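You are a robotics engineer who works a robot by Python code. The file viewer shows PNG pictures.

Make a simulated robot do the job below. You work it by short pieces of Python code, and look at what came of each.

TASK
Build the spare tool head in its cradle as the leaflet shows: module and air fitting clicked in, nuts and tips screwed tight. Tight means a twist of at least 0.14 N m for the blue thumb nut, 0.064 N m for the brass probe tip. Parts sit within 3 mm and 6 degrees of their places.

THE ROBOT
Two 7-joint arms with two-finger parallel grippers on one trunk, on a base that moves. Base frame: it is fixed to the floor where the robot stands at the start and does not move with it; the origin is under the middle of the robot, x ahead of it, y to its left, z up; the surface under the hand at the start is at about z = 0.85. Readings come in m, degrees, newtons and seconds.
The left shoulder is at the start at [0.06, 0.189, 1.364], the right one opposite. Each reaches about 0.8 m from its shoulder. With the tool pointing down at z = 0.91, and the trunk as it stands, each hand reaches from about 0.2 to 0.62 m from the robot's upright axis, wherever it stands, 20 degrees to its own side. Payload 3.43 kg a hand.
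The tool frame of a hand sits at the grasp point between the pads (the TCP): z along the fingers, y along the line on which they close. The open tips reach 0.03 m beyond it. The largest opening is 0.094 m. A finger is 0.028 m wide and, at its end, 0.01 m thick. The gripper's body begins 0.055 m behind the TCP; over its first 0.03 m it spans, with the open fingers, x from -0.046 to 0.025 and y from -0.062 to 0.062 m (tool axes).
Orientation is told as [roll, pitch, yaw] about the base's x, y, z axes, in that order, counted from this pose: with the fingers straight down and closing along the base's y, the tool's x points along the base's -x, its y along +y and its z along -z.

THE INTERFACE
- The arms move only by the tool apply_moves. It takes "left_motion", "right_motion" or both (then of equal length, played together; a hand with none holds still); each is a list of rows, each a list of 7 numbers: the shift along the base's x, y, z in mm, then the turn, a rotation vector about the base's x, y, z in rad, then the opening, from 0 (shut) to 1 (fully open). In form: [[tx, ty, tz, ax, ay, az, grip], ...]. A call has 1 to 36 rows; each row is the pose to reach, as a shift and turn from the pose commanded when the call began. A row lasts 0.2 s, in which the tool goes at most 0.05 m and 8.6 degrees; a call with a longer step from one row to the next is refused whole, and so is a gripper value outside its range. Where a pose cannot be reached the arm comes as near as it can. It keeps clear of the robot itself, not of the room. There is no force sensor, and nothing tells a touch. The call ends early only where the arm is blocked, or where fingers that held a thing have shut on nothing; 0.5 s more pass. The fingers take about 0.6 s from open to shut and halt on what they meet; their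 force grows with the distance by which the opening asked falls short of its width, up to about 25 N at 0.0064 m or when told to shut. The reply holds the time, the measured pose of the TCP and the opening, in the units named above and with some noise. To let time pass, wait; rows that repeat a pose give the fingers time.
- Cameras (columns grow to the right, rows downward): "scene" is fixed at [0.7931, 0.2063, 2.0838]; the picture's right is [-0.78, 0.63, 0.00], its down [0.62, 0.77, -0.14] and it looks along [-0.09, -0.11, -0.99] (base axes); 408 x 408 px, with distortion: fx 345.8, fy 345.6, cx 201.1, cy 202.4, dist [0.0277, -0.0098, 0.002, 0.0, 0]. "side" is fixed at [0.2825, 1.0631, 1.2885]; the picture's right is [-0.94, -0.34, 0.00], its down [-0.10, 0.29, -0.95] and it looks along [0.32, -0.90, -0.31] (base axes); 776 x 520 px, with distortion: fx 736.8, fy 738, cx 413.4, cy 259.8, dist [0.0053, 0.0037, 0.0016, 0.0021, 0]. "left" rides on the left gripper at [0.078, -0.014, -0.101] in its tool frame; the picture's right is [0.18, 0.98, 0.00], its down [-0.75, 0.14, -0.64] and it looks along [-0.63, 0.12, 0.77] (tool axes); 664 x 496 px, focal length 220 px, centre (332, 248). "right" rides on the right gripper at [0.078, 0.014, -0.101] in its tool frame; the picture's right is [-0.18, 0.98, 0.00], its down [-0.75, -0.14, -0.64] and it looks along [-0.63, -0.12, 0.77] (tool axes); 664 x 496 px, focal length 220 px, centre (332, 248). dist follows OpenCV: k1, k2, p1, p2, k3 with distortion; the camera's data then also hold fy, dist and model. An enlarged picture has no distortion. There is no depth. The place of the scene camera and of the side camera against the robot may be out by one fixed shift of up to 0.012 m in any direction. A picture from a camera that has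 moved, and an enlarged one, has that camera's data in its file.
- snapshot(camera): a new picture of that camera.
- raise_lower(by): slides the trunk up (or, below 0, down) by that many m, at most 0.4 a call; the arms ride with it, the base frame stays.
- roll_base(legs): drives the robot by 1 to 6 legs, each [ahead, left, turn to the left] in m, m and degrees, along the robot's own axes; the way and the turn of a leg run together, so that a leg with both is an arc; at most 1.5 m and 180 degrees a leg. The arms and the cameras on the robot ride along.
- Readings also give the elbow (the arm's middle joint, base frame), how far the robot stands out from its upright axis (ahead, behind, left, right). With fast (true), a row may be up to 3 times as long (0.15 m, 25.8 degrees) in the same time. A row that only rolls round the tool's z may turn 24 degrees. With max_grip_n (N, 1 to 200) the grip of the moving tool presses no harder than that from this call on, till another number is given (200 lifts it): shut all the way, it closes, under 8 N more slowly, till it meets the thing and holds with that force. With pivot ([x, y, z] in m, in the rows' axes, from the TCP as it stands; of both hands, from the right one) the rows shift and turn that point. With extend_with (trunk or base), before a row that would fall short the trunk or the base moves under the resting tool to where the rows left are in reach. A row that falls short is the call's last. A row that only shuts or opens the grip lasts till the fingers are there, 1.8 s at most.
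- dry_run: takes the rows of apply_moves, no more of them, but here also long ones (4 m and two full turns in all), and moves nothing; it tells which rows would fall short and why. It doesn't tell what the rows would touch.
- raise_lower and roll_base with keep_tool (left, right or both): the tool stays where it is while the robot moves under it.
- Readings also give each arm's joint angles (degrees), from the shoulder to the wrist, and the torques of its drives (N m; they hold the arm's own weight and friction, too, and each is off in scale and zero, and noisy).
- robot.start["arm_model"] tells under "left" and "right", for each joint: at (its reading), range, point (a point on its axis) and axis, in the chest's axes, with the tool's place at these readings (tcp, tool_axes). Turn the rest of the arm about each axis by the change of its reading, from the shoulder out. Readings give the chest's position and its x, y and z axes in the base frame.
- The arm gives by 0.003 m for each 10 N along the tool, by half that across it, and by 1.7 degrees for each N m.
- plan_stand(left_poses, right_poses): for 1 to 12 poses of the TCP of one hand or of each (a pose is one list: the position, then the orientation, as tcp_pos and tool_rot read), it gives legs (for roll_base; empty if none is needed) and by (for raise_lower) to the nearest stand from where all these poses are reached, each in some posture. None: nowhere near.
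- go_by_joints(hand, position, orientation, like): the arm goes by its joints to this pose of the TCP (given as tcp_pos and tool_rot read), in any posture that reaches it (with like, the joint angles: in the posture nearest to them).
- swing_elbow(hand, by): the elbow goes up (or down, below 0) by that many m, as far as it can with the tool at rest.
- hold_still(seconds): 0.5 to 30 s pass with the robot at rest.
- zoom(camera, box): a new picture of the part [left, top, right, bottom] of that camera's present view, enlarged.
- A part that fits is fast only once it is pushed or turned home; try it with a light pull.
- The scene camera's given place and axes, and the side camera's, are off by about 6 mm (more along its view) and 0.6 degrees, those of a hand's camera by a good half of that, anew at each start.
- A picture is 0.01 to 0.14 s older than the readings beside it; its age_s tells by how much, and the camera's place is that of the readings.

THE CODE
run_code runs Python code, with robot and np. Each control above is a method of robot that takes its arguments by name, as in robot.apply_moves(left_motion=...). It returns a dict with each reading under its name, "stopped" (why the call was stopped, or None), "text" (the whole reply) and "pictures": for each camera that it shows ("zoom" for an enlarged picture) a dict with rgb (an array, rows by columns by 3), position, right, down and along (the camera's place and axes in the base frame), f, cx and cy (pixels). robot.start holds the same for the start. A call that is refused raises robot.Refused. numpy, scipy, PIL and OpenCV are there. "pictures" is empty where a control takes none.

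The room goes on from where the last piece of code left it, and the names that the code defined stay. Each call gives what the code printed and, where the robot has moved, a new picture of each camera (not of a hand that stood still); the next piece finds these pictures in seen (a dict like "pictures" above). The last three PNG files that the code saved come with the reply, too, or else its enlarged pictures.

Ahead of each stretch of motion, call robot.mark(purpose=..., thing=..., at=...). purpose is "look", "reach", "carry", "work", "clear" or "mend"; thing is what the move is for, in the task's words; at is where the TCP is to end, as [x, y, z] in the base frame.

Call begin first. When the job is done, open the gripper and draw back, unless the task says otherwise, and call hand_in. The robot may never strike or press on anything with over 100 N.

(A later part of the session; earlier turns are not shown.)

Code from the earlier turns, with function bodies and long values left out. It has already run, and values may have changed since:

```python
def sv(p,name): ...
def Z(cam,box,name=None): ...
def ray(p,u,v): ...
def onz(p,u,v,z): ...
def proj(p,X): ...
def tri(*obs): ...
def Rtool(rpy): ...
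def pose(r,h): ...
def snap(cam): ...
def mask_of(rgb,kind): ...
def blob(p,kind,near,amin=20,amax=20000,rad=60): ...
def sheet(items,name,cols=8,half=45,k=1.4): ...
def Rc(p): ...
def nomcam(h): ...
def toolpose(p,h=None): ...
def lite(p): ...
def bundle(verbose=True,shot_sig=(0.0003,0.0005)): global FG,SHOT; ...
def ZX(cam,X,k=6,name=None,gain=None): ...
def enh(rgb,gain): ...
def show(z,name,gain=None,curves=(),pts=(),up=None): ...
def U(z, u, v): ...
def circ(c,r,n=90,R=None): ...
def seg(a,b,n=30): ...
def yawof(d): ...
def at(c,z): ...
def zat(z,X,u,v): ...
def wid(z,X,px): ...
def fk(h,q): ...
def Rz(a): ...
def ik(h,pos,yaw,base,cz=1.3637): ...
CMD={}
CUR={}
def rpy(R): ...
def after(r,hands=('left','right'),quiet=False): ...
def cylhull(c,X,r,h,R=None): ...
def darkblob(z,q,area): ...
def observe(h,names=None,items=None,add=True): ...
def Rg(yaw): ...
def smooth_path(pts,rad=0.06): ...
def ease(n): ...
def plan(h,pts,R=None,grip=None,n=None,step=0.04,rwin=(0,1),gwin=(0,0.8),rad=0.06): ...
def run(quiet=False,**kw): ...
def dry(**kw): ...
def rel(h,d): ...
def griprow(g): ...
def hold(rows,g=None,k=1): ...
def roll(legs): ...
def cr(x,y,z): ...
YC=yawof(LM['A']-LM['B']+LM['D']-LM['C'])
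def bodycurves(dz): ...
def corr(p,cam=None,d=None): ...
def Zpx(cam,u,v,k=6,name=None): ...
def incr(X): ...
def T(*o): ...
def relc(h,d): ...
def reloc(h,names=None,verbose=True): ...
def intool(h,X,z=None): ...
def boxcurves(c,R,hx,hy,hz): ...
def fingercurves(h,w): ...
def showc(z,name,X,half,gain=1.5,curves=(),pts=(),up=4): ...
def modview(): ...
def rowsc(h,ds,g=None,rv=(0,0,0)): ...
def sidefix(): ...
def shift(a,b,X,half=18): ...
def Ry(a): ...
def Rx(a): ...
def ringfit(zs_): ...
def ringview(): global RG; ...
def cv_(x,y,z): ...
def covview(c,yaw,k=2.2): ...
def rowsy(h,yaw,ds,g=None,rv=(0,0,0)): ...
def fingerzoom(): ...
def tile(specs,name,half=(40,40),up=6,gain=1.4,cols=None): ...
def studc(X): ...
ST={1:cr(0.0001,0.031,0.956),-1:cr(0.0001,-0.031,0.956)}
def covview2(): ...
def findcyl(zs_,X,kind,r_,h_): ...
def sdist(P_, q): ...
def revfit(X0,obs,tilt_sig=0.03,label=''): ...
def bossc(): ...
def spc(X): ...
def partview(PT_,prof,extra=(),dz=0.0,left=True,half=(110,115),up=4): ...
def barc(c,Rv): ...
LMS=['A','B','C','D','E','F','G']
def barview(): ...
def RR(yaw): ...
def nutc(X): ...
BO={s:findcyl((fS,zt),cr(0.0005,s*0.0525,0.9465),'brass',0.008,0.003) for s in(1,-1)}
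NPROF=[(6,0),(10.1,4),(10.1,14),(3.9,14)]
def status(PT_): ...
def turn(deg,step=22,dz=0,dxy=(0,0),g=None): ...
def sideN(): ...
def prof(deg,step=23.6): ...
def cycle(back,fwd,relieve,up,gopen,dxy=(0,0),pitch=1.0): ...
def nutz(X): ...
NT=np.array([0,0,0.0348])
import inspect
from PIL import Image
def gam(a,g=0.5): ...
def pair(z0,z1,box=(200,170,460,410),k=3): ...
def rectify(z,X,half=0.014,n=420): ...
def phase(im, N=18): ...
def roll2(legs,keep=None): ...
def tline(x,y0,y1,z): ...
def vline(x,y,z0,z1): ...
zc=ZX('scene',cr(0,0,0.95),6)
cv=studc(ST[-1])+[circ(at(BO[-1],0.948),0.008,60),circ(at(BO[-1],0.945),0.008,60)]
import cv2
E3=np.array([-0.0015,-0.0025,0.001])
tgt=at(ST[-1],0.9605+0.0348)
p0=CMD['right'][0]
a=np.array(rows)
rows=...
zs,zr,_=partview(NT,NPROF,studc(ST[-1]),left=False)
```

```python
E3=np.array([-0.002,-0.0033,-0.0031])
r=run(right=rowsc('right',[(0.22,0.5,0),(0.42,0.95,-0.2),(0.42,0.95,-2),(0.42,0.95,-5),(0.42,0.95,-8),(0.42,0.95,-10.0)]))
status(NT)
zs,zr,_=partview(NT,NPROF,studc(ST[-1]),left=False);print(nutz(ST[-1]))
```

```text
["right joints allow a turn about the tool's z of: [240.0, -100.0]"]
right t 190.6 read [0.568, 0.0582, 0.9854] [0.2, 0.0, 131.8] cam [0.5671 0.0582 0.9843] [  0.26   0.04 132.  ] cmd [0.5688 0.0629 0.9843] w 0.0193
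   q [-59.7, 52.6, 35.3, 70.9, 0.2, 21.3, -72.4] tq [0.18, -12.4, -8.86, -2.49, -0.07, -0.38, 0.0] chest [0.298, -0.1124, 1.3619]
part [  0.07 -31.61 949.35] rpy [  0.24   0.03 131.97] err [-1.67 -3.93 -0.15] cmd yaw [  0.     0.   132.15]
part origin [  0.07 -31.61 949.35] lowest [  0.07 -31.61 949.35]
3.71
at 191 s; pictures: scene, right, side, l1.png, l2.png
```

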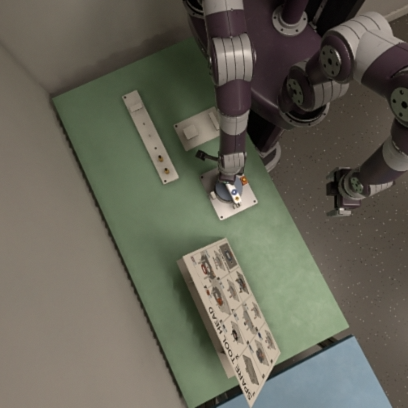

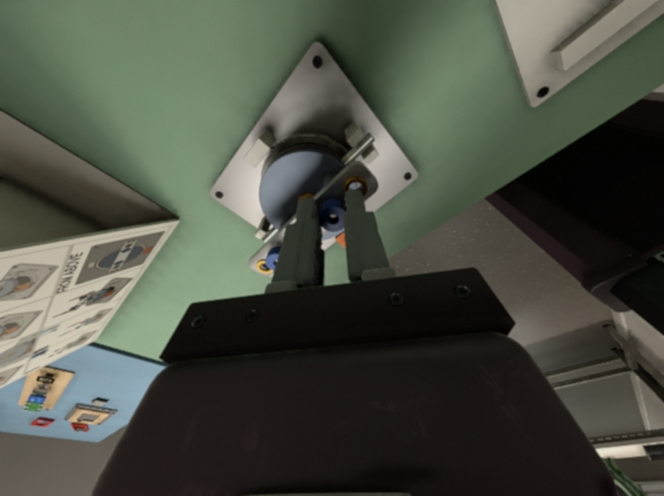

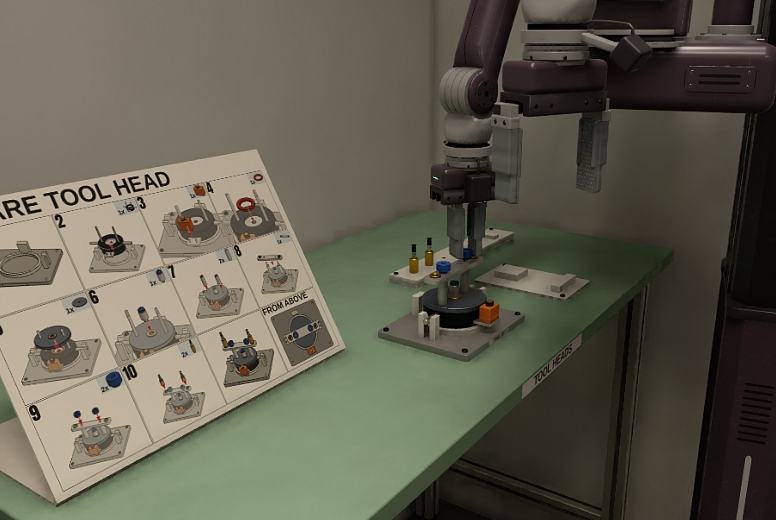

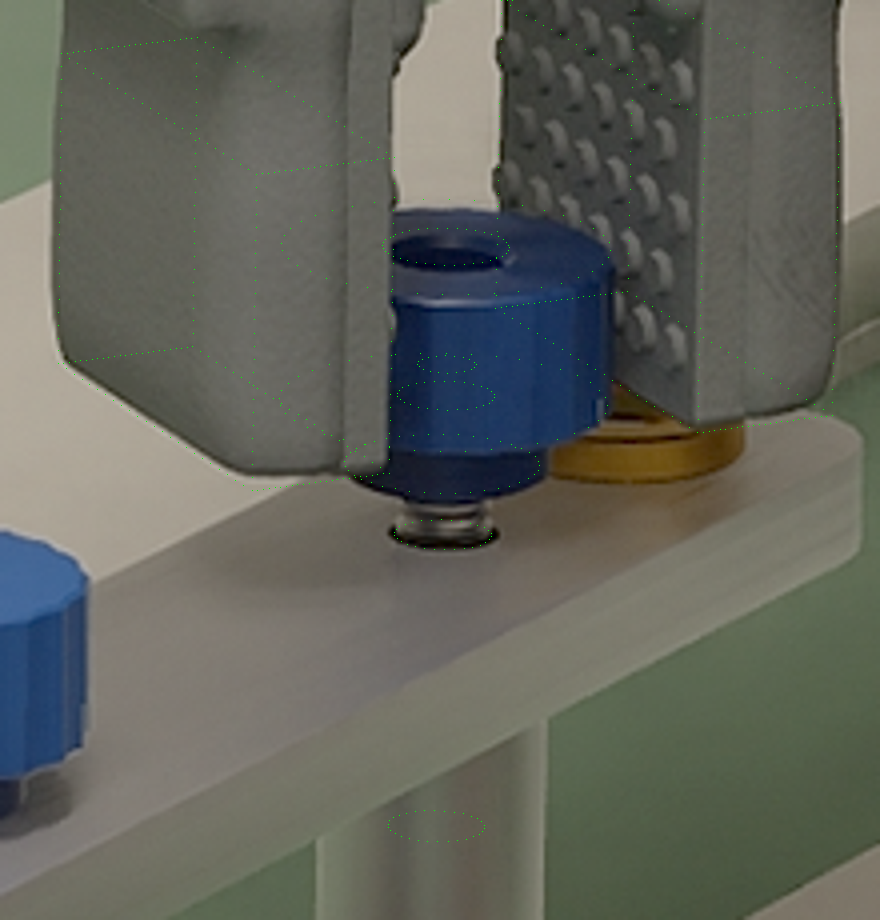

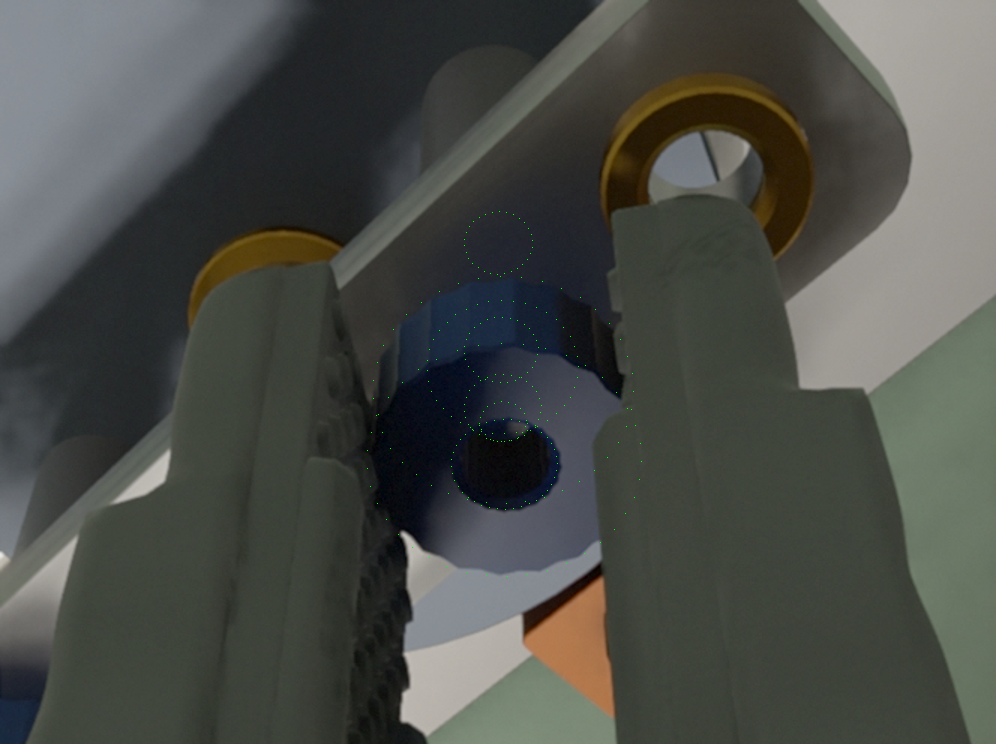

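```python
robot.mark(purpose='work',thing='second blue thumb nut',at=[float(ST[-1][0]),float(ST[-1][1]),0.980])
r=run(right=turn(-238))
status(NT)
zs,zr,_=partview(NT,NPROF,studc(ST[-1]),left=False);print(nutz(ST[-1]))
```

```text
["right joints allow a turn about the tool's z of: [0.0, -330.0]"]
right t 193.3 read [0.5676, 0.0587, 0.9823] [-0.1, -0.3, -105.9] cam [0.5684 0.0591 0.9836] [  -0.03   -0.13 -105.88] cmd [0.5688 0.0629 0.9843] w 0.0192
   q [-59.8, 52.7, 35.4, 70.7, -0.2, 21.2, 165.9] tq [-0.21, -13.33, -8.79, -2.05, 0.11, -0.16, -0.05] chest [0.2994, -0.1107, 1.3626]
part [  0.72 -31.69 948.32] rpy [  -0.02   -0.14 -105.88] err [-1.13 -4.19 -1.18] cmd yaw [   0.      0.   -105.85]
part origin [  0.72 -31.69 948.32] lowest [  0.72 -31.69 948.32]
3.4
at 193 s; pictures: scene, right, side, l1.png, l2.png
```

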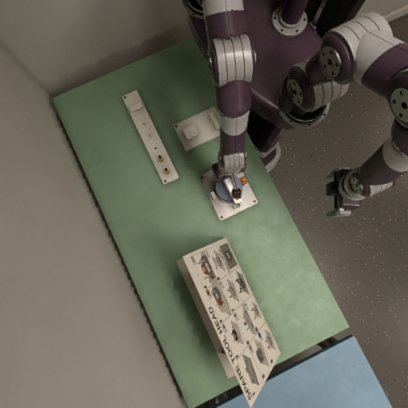

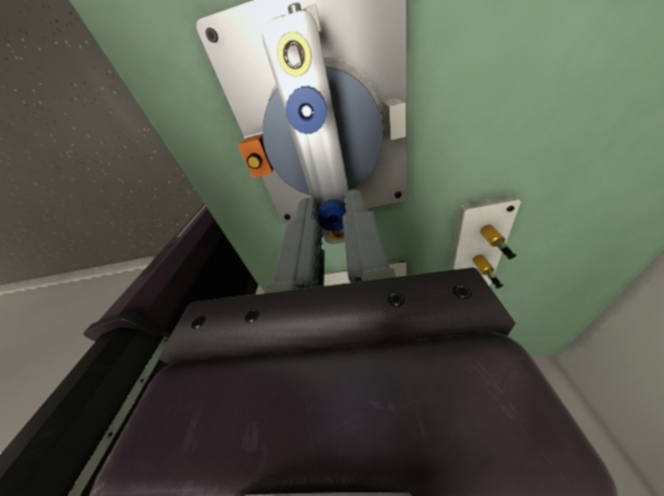

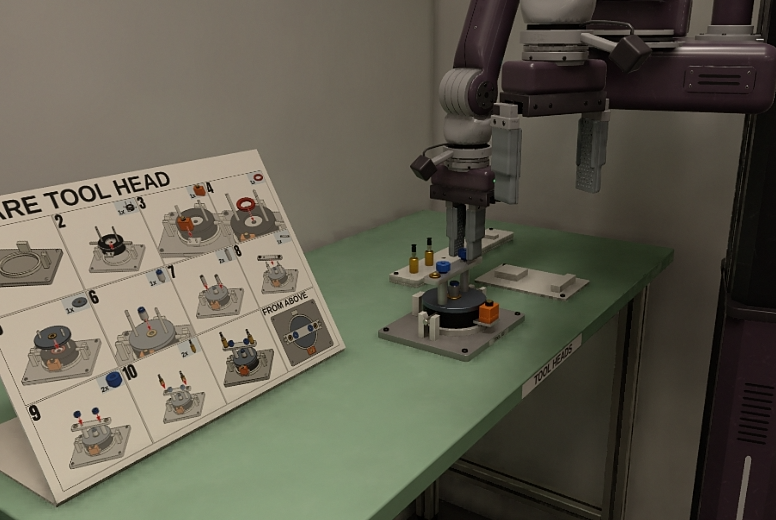

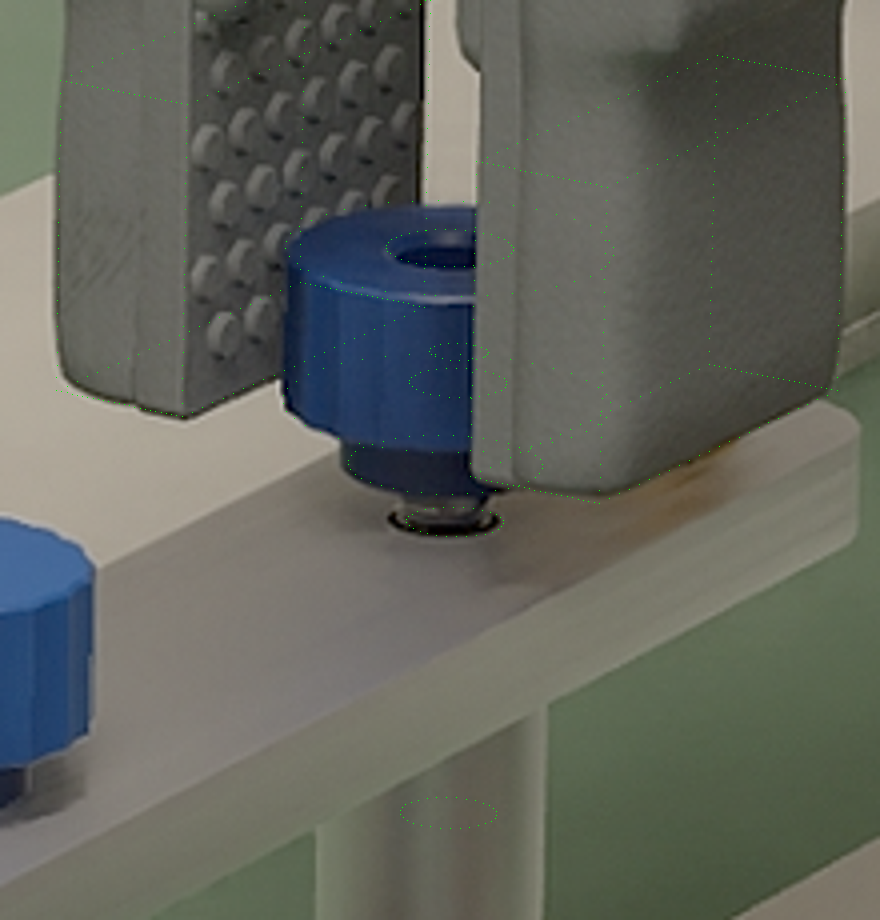

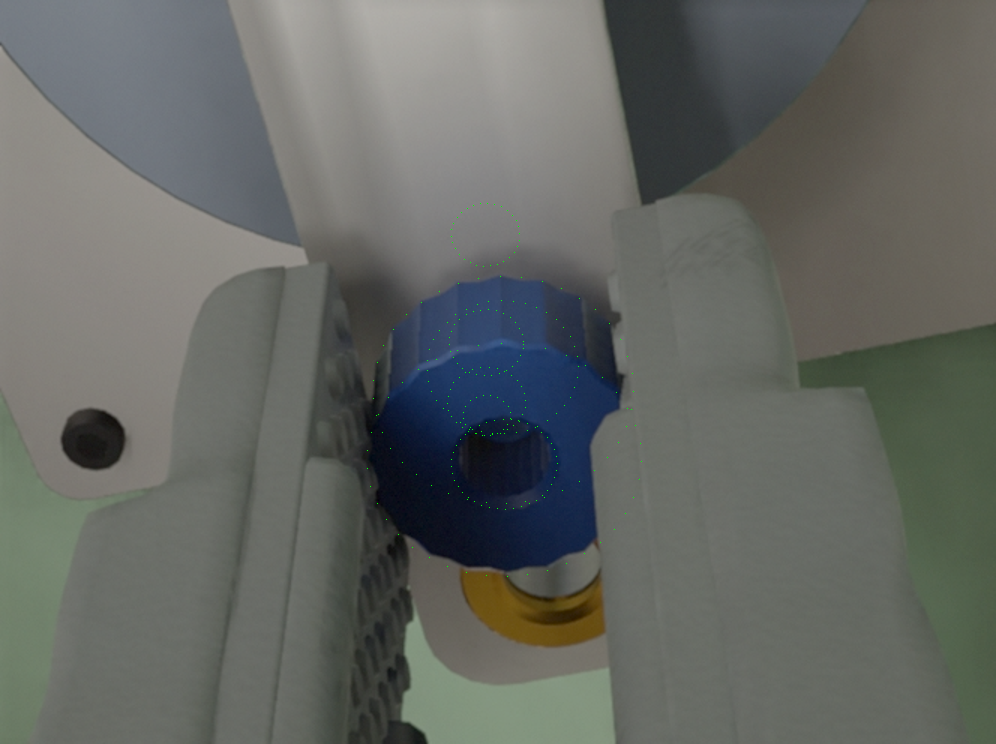

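```python
dxy=(Rz(YC)@np.array([-0.6,0.5,0]))[:2]
r=run(right=cycle(333,333,1.8,0.1,0.31,dxy))
status(NT)
zs,zr,_=partview(NT,NPROF,studc(ST[-1]),left=False);print(nutz(cr(0,-0.031,0.956)))
```

```text
["right joints allow a turn about the tool's z of: [0.0, -330.0]"]
right t 201.2 read [0.5676, 0.0591, 0.9827] [-0.2, -0.3, -105.8] cam [0.5688 0.0604 0.9829] [  -0.1    -0.29 -105.93] cmd [0.5683 0.0635 0.9853] w 0.0192
   q [-59.8, 52.8, 35.3, 70.7, 0.4, 21.5, 165.3] tq [0.2, -14.6, -9.45, -2.21, -0.04, -0.28, -0.03] chest [0.2997, -0.1107, 1.3626]
part [  0.18 -31.16 948.54] rpy [  -0.15   -0.3  -105.89] err [-0.96 -4.11 -1.93] cmd yaw [   0.      0.   -105.85]
part origin [  0.18 -31.16 948.54] lowest [  0.18 -31.16 948.54]
2.32
at 201 s; pictures: scene, side, l1.png, l2.png
```

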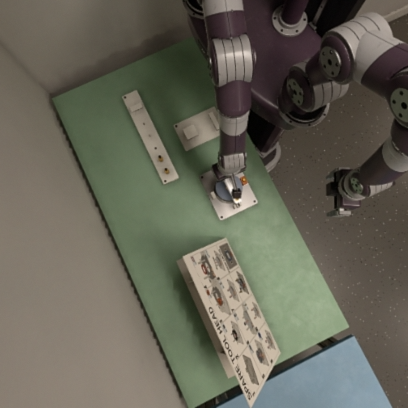

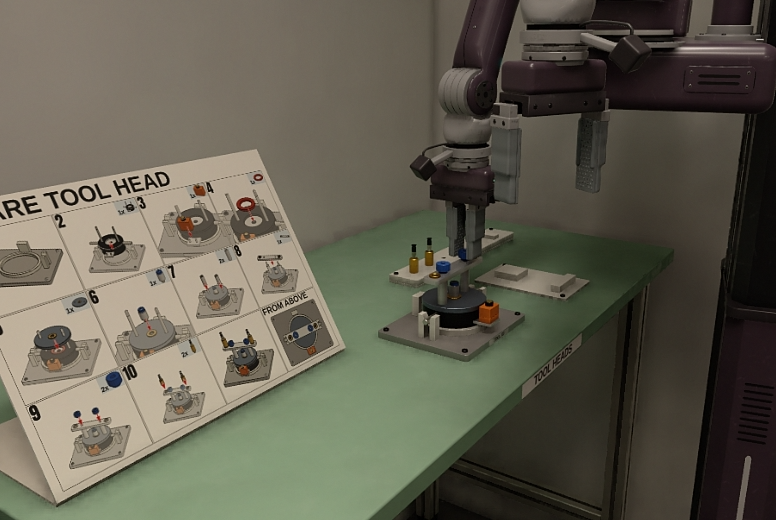

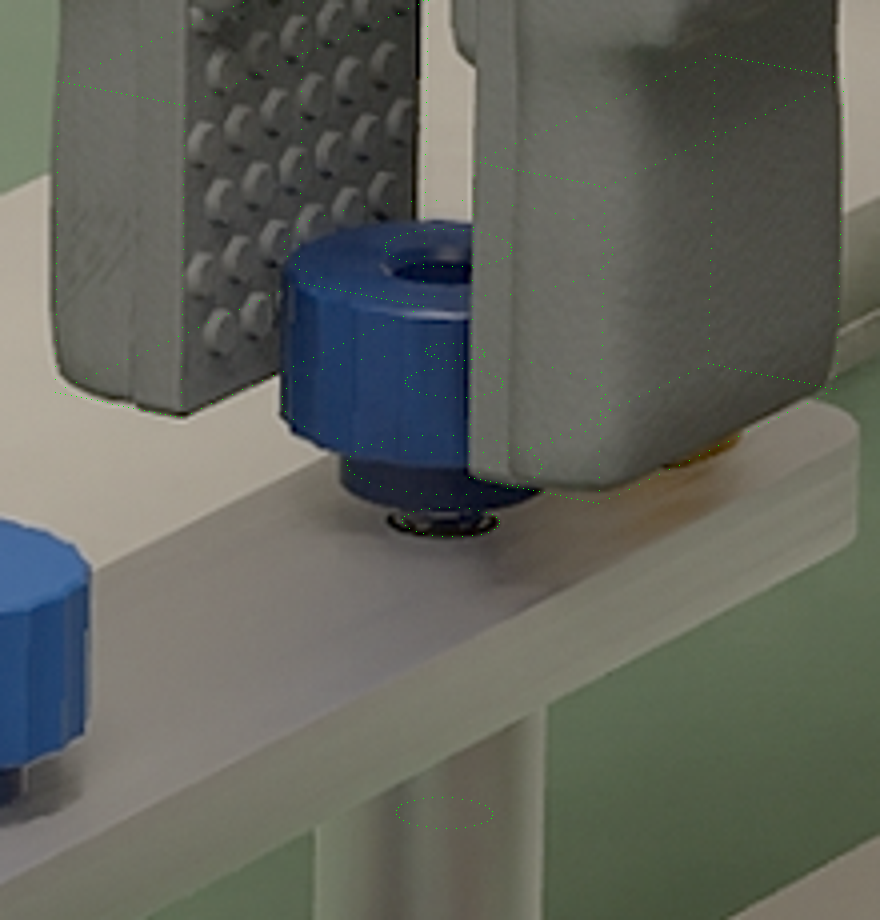

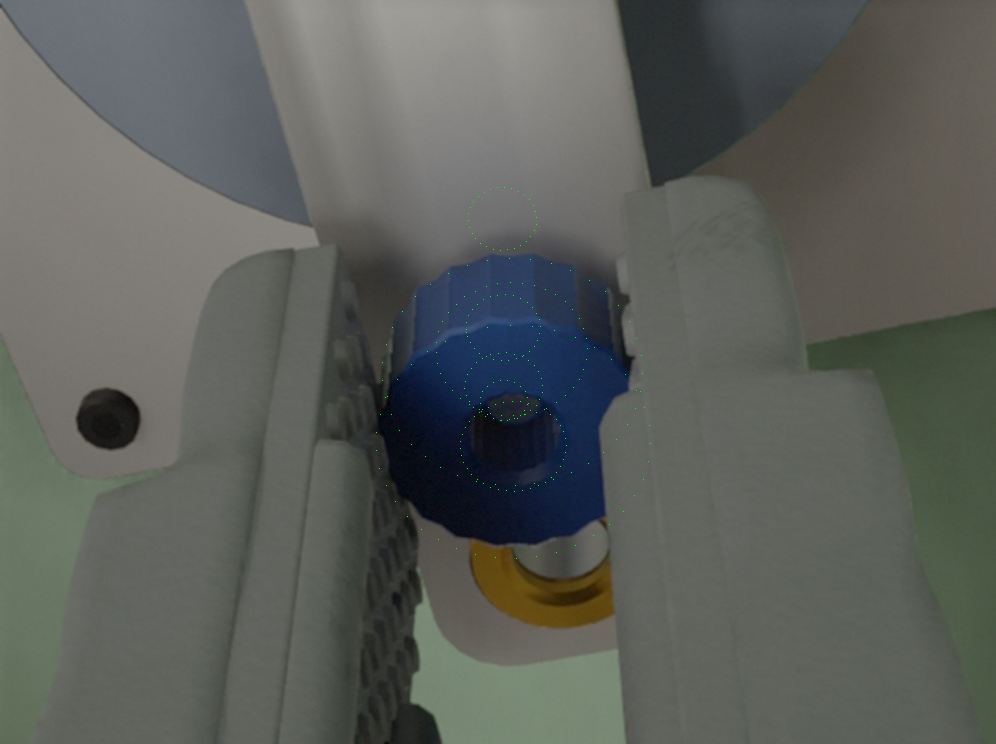

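```python
r=run(right=cycle(333,333,0,-0.9,0.31))
status(NT);print(nutz(cr(0,-0.031,0.956)))
zb=(CUR['right'][0][2]-0.0348)*1000;up=float(np.clip(946.55-zb,-0.6,0.6));print(up)
assert r['stopped'] is None and r['right_joint torques'][6]<0.06
r=run(right=cycle(333,333,0,up if abs(up)>0.25 else 0,0.31))
status(NT)
zs,zr,_=partview(NT,NPROF,studc(ST[-1]),left=False);print(nutz(cr(0,-0.031,0.956)))
```

```text
["right joints allow a turn about the tool's z of: [0.0, -330.0]"]
right t 209.2 read [0.5677, 0.0588, 0.981] [0.0, -0.4, -105.8] cam [0.5685 0.0597 0.9818] [   0.02   -0.35 -105.84] cmd [0.5683 0.0635 0.9835] w 0.0188
   q [-59.9, 53.0, 35.4, 70.3, -0.1, 21.5, 165.9] tq [-0.02, -14.28, -9.67, -2.34, 0.0, -0.15, 0.0] chest [0.2996, -0.1106, 1.3626]
part [ -0.25 -31.29 946.81] rpy [  -0.02   -0.36 -105.89] err [-1.48 -4.07 -1.84] cmd yaw [   0.      0.   -105.85]
1.23
-0.2568834021006978
["right joints allow a turn about the tool's z of: [0.0, -330.0]"]
right t 217.4 read [0.5678, 0.059, 0.9819] [0.0, -0.4, -105.8] cam [0.5683 0.0597 0.9796] [  -0.02   -0.28 -105.73] cmd [0.5683 0.0635 0.9823] w 0.0194
   q [-59.9, 53.4, 35.0, 70.4, -0.2, 21.4, 165.9] tq [0.26, -14.4, -9.64, -2.49, -0.07, -0.18, -0.04] chest [0.2995, -0.1105, 1.3626]
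part [  0.25 -31.38 946.  ] rpy [  -0.02   -0.3  -105.66] err [-1.02 -4.32 -1.47] cmd yaw [   0.      0.   -105.85]
part origin [  0.25 -31.38 946.  ] lowest [  0.25 -31.38 946.  ]
0.31
at 217 s; pictures: scene, side, l1.png, l2.png
```

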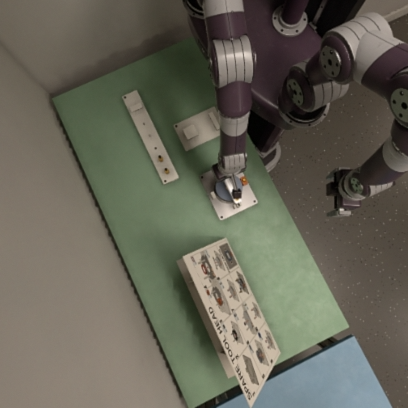

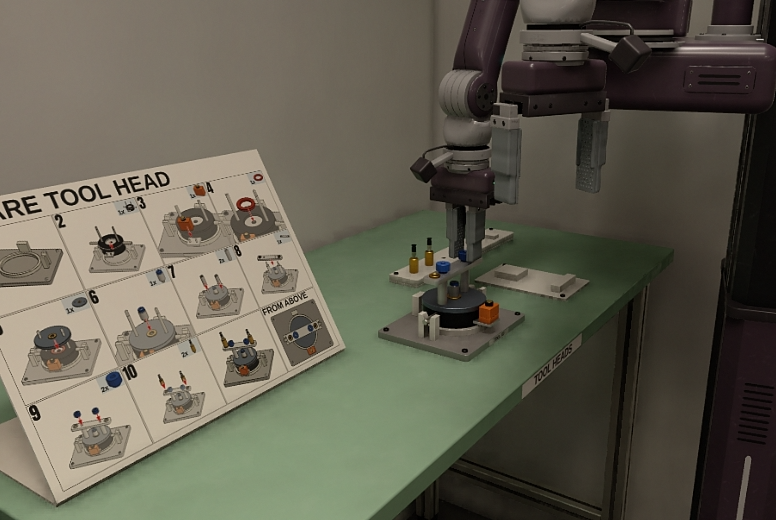

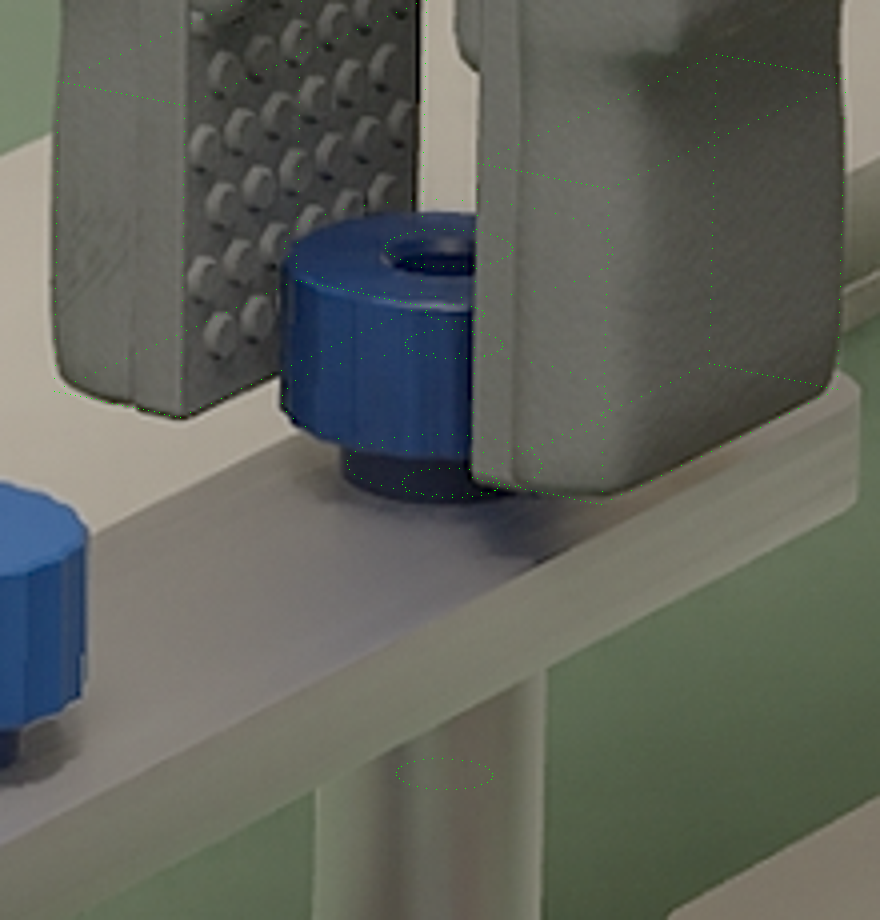

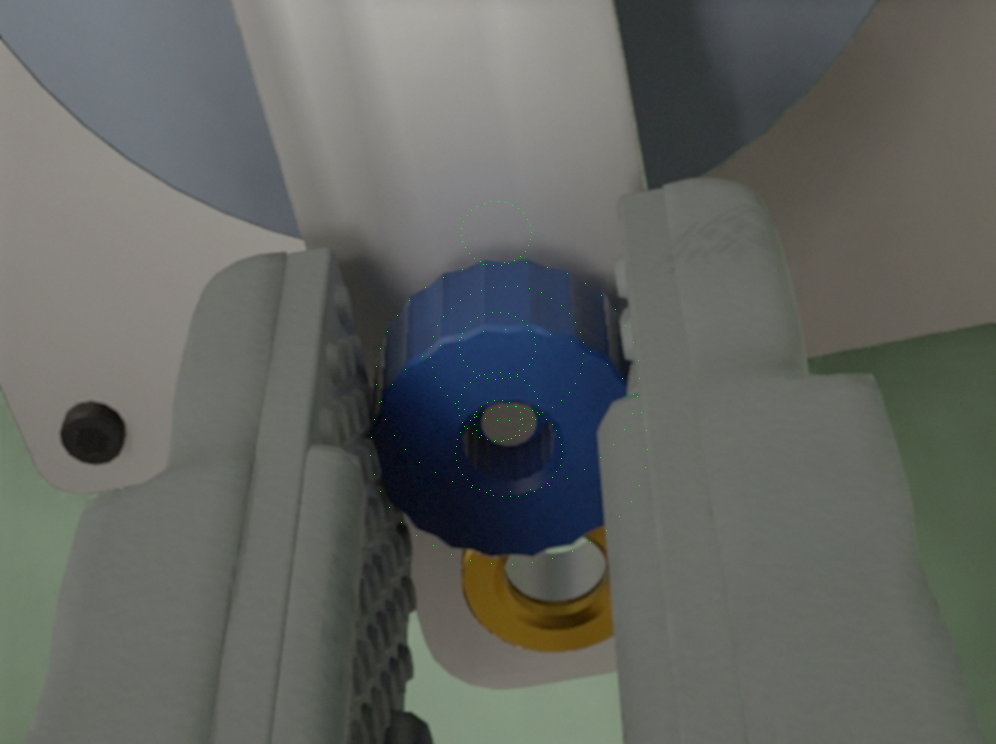

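```python
dxy=(Rz(YC)@np.array([-0.3,0.3,0]))[:2]
r=run(right=cycle(320,275,0,-0.3,0.31,dxy,pitch=0.8),max_grip_n=200)
status(NT)
zs,z1,_=partview(NT,NPROF,studc(ST[-1]),left=False);print(nutz(ST[-1]))
RB=[rectify(z1,at(ST[-1],0.959))];print([phase(i,20) for i in RB])
```

```text
["right joints allow a turn about the tool's z of: [50.0, -290.0]"]
right t 224.6 read [0.5673, 0.0586, 0.9809] [-0.1, -0.2, -60.7] cam [0.5674 0.0589 0.9795] [ -0.03  -0.15 -60.72] cmd [0.5681 0.0639 0.9814] w 0.019
   q [-59.9, 53.7, 34.8, 70.8, -0.2, 20.8, 120.8] tq [0.17, -14.0, -8.69, -1.77, 0.13, -0.23, 0.09] chest [0.2992, -0.1105, 1.3626]
part [  0.51 -30.97 944.3 ] rpy [ -0.09  -0.13 -60.52] err [-0.51 -4.42 -2.26] cmd yaw [  0.     0.   -60.85]
part origin [  0.51 -30.97 944.3 ] lowest [  0.51 -30.97 944.3 ]
-1.77
[(7.1, 0.45, 174)]
at 225 s; pictures: scene, right, side, l1.png, l2.png
```

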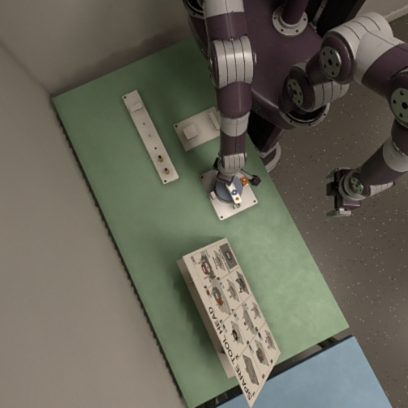

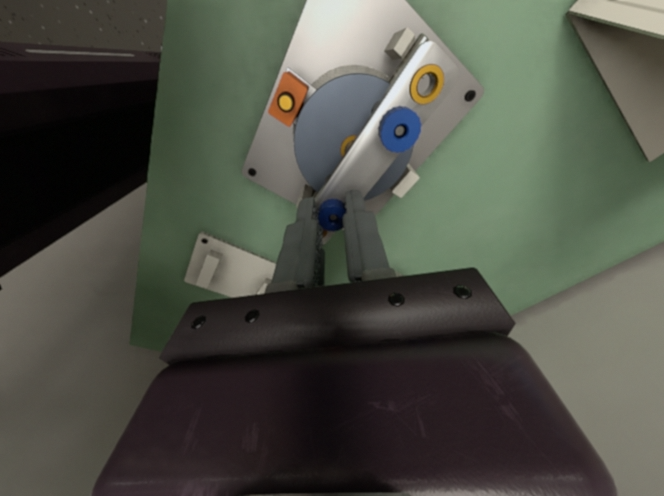

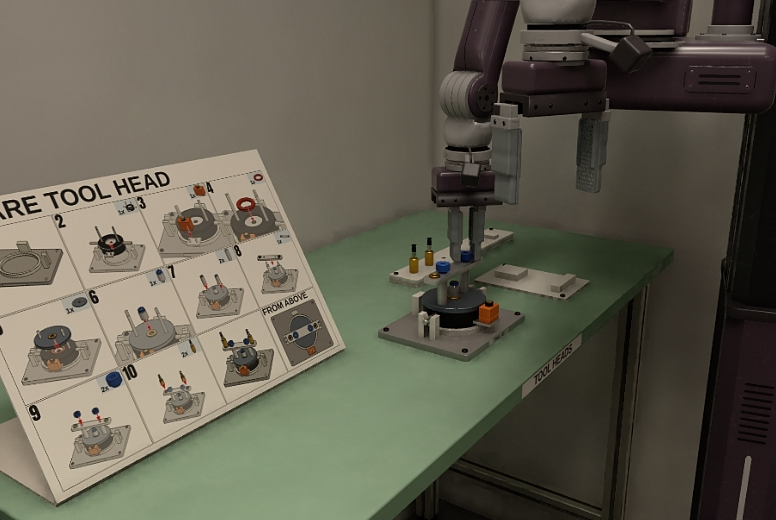

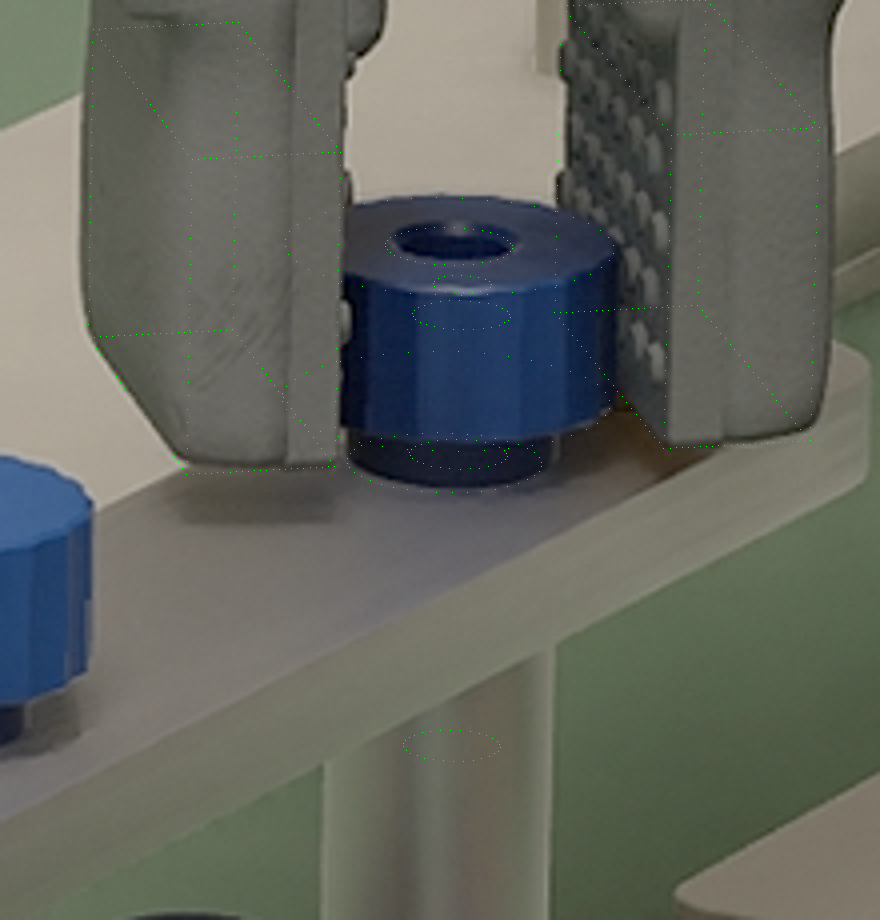

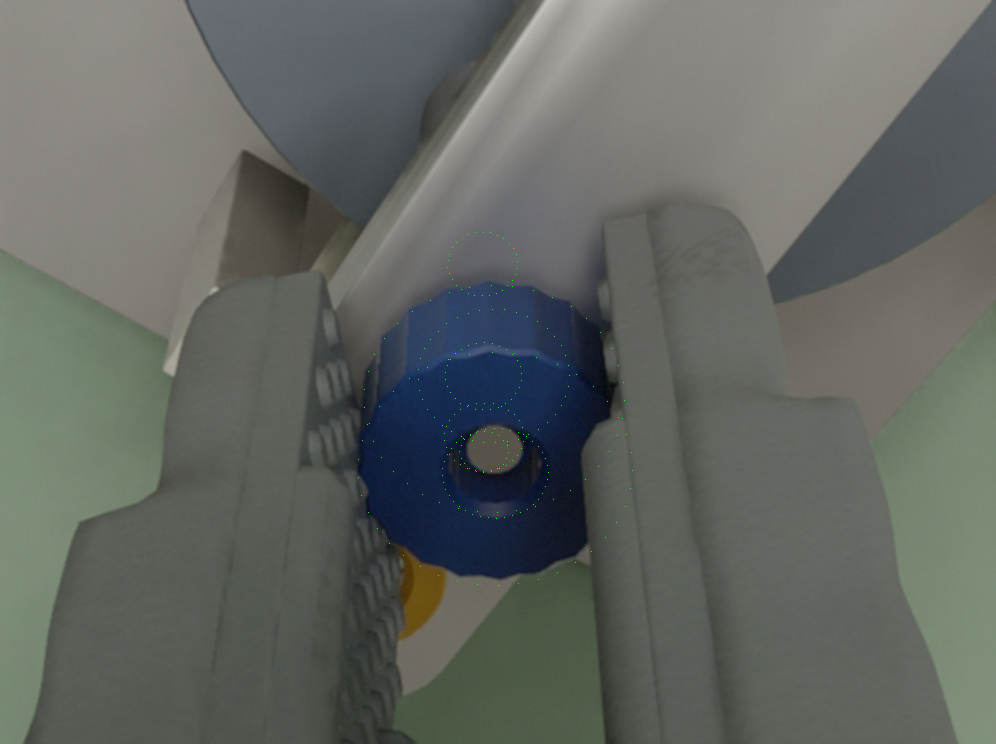

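```python
def nutphase(z):
    t,R=CUR['right'];X=t+R@np.array([0,0,0.0208]);best=None
    for dx in(-.0005,0,.0005):
        for dy in(-.0005,0,.0005):
            im=rectify(z,X+[dx,dy,0]);p=phase(im,20)
            if best is None or p[1]*p[2]>best[0][1]*best[0][2]: best=(p,im)
    print('phase',best[0]);return best[1]
RB=[nutphase(z1)]
r=run(right=turn(-25,step=7))
status(NT);zs,z1,_=partview(NT,NPROF,left=False);RB.append(nutphase(z1))
Image.fromarray(np.hstack(RB[-3:])).save('l3.png')
```

```text
phase (4.4, 2.19, 161)
["right joints allow a turn about the tool's z of: [20.0, -310.0]"]
right t 225.7 read [0.5671, 0.0586, 0.981] [0.1, -0.1, -85.8] cam [0.5684 0.0601 0.9795] [  0.04   0.05 -85.76] cmd [0.5681 0.0639 0.9814] w 0.0186
   q [-59.9, 53.5, 35.0, 70.9, -0.2, 20.5, 145.9] tq [0.0, -14.44, -9.42, -1.97, 0.27, -0.09, 0.03] chest [0.2995, -0.1105, 1.3626]
part [  0.12 -31.17 944.45] rpy [  0.05   0.02 -85.77] err [-0.96 -4.62 -2.1 ] cmd yaw [  0.     0.   -85.85]
part origin [  0.12 -31.17 944.45] lowest [  0.12 -31.17 944.45]
phase (5.3, 1.93, 159)
at 226 s; pictures: scene, right, side, l1.png, l2.png, l3.png
```

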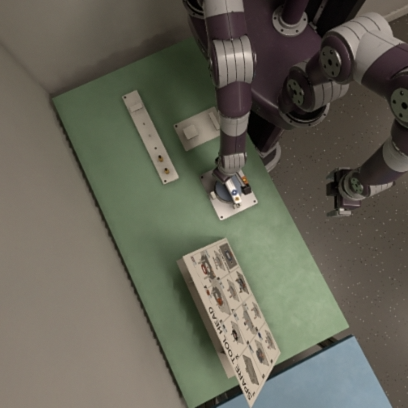

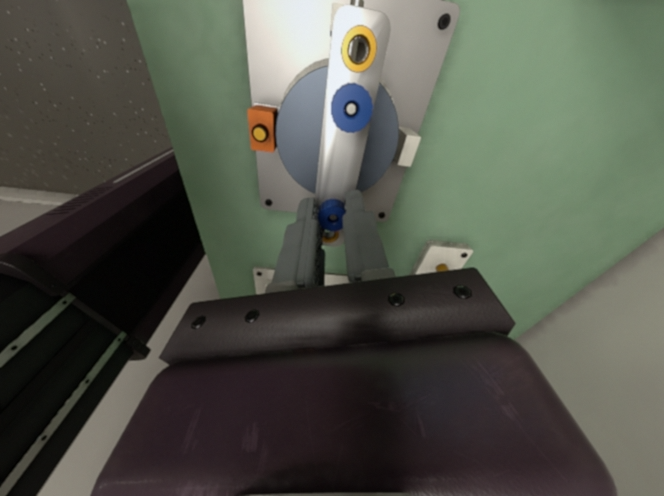

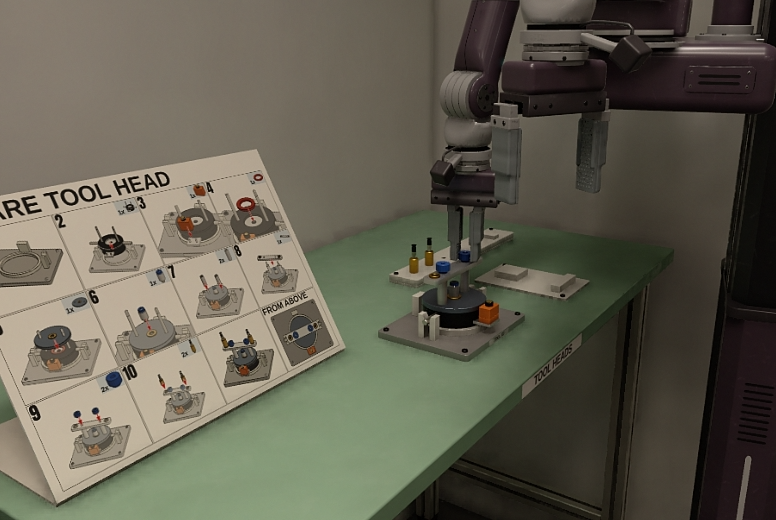

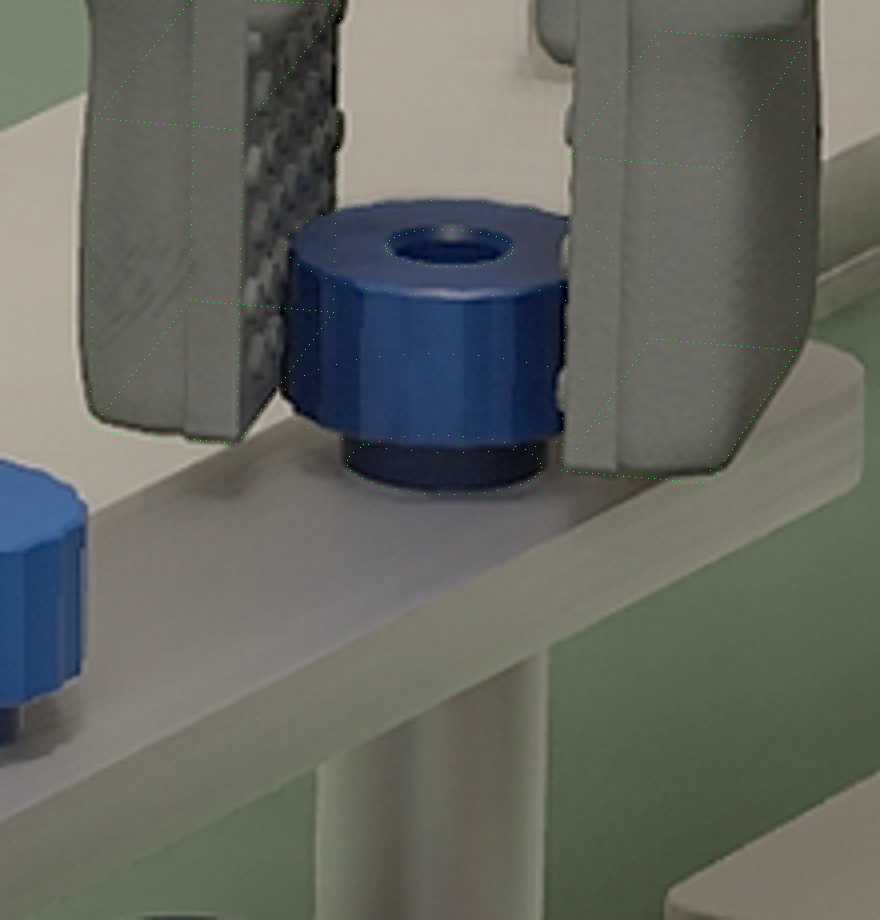

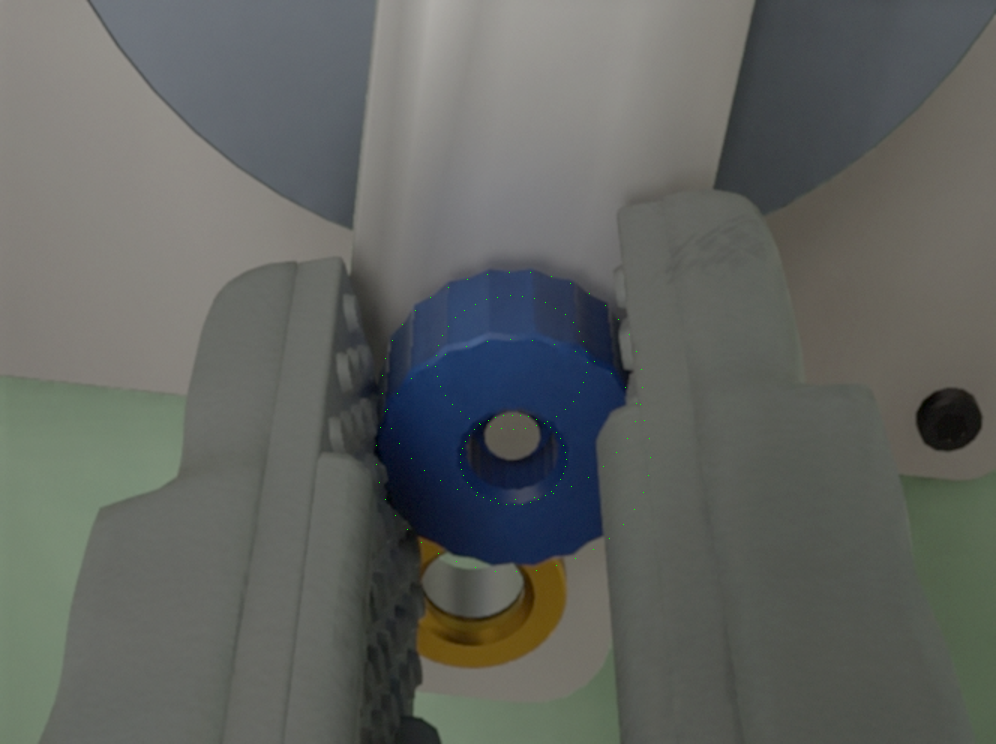

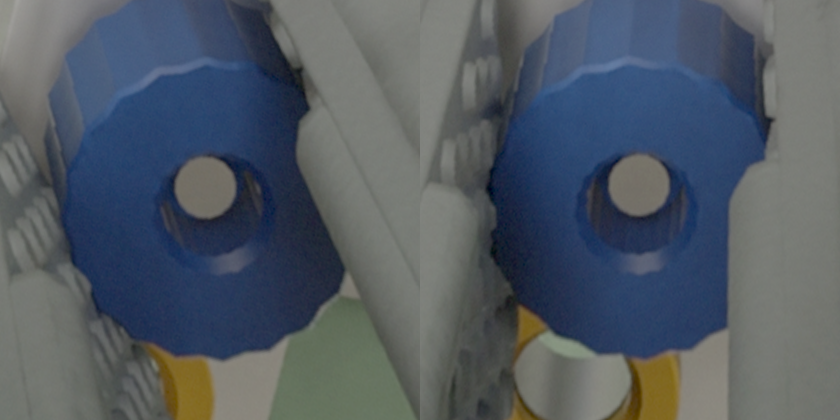

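```python
r=run(right=turn(-12,step=6))
status(NT);zs,z1,_=partview(NT,NPROF,left=False);RB.append(nutphase(z1))
Image.fromarray(np.hstack(RB[-3:])).save('l3.png')
```

```text
["right joints allow a turn about the tool's z of: [10.0, -330.0]"]
right t 226.4 read [0.5672, 0.0591, 0.9811] [-0.1, -0.2, -97.9] cam [0.5676 0.0612 0.9784] [ -0.04  -0.09 -97.77] cmd [0.5681 0.0639 0.9814] w 0.0186
   q [-59.9, 53.7, 34.8, 70.7, 0.1, 20.9, 157.6] tq [0.93, -14.12, -9.79, -2.44, 0.02, -0.07, 0.06] chest [0.2992, -0.1103, 1.3626]
part [ -0.16 -30.8  944.49] rpy [ -0.04  -0.12 -97.75] err [-1.08 -4.12 -2.07] cmd yaw [  0.     0.   -97.85]
part origin [ -0.16 -30.8  944.49] lowest [ -0.16 -30.8  944.49]
phase (5.6, 2.0, 176)
at 226 s; pictures: scene, right, side, l1.png, l2.png, l3.png
```

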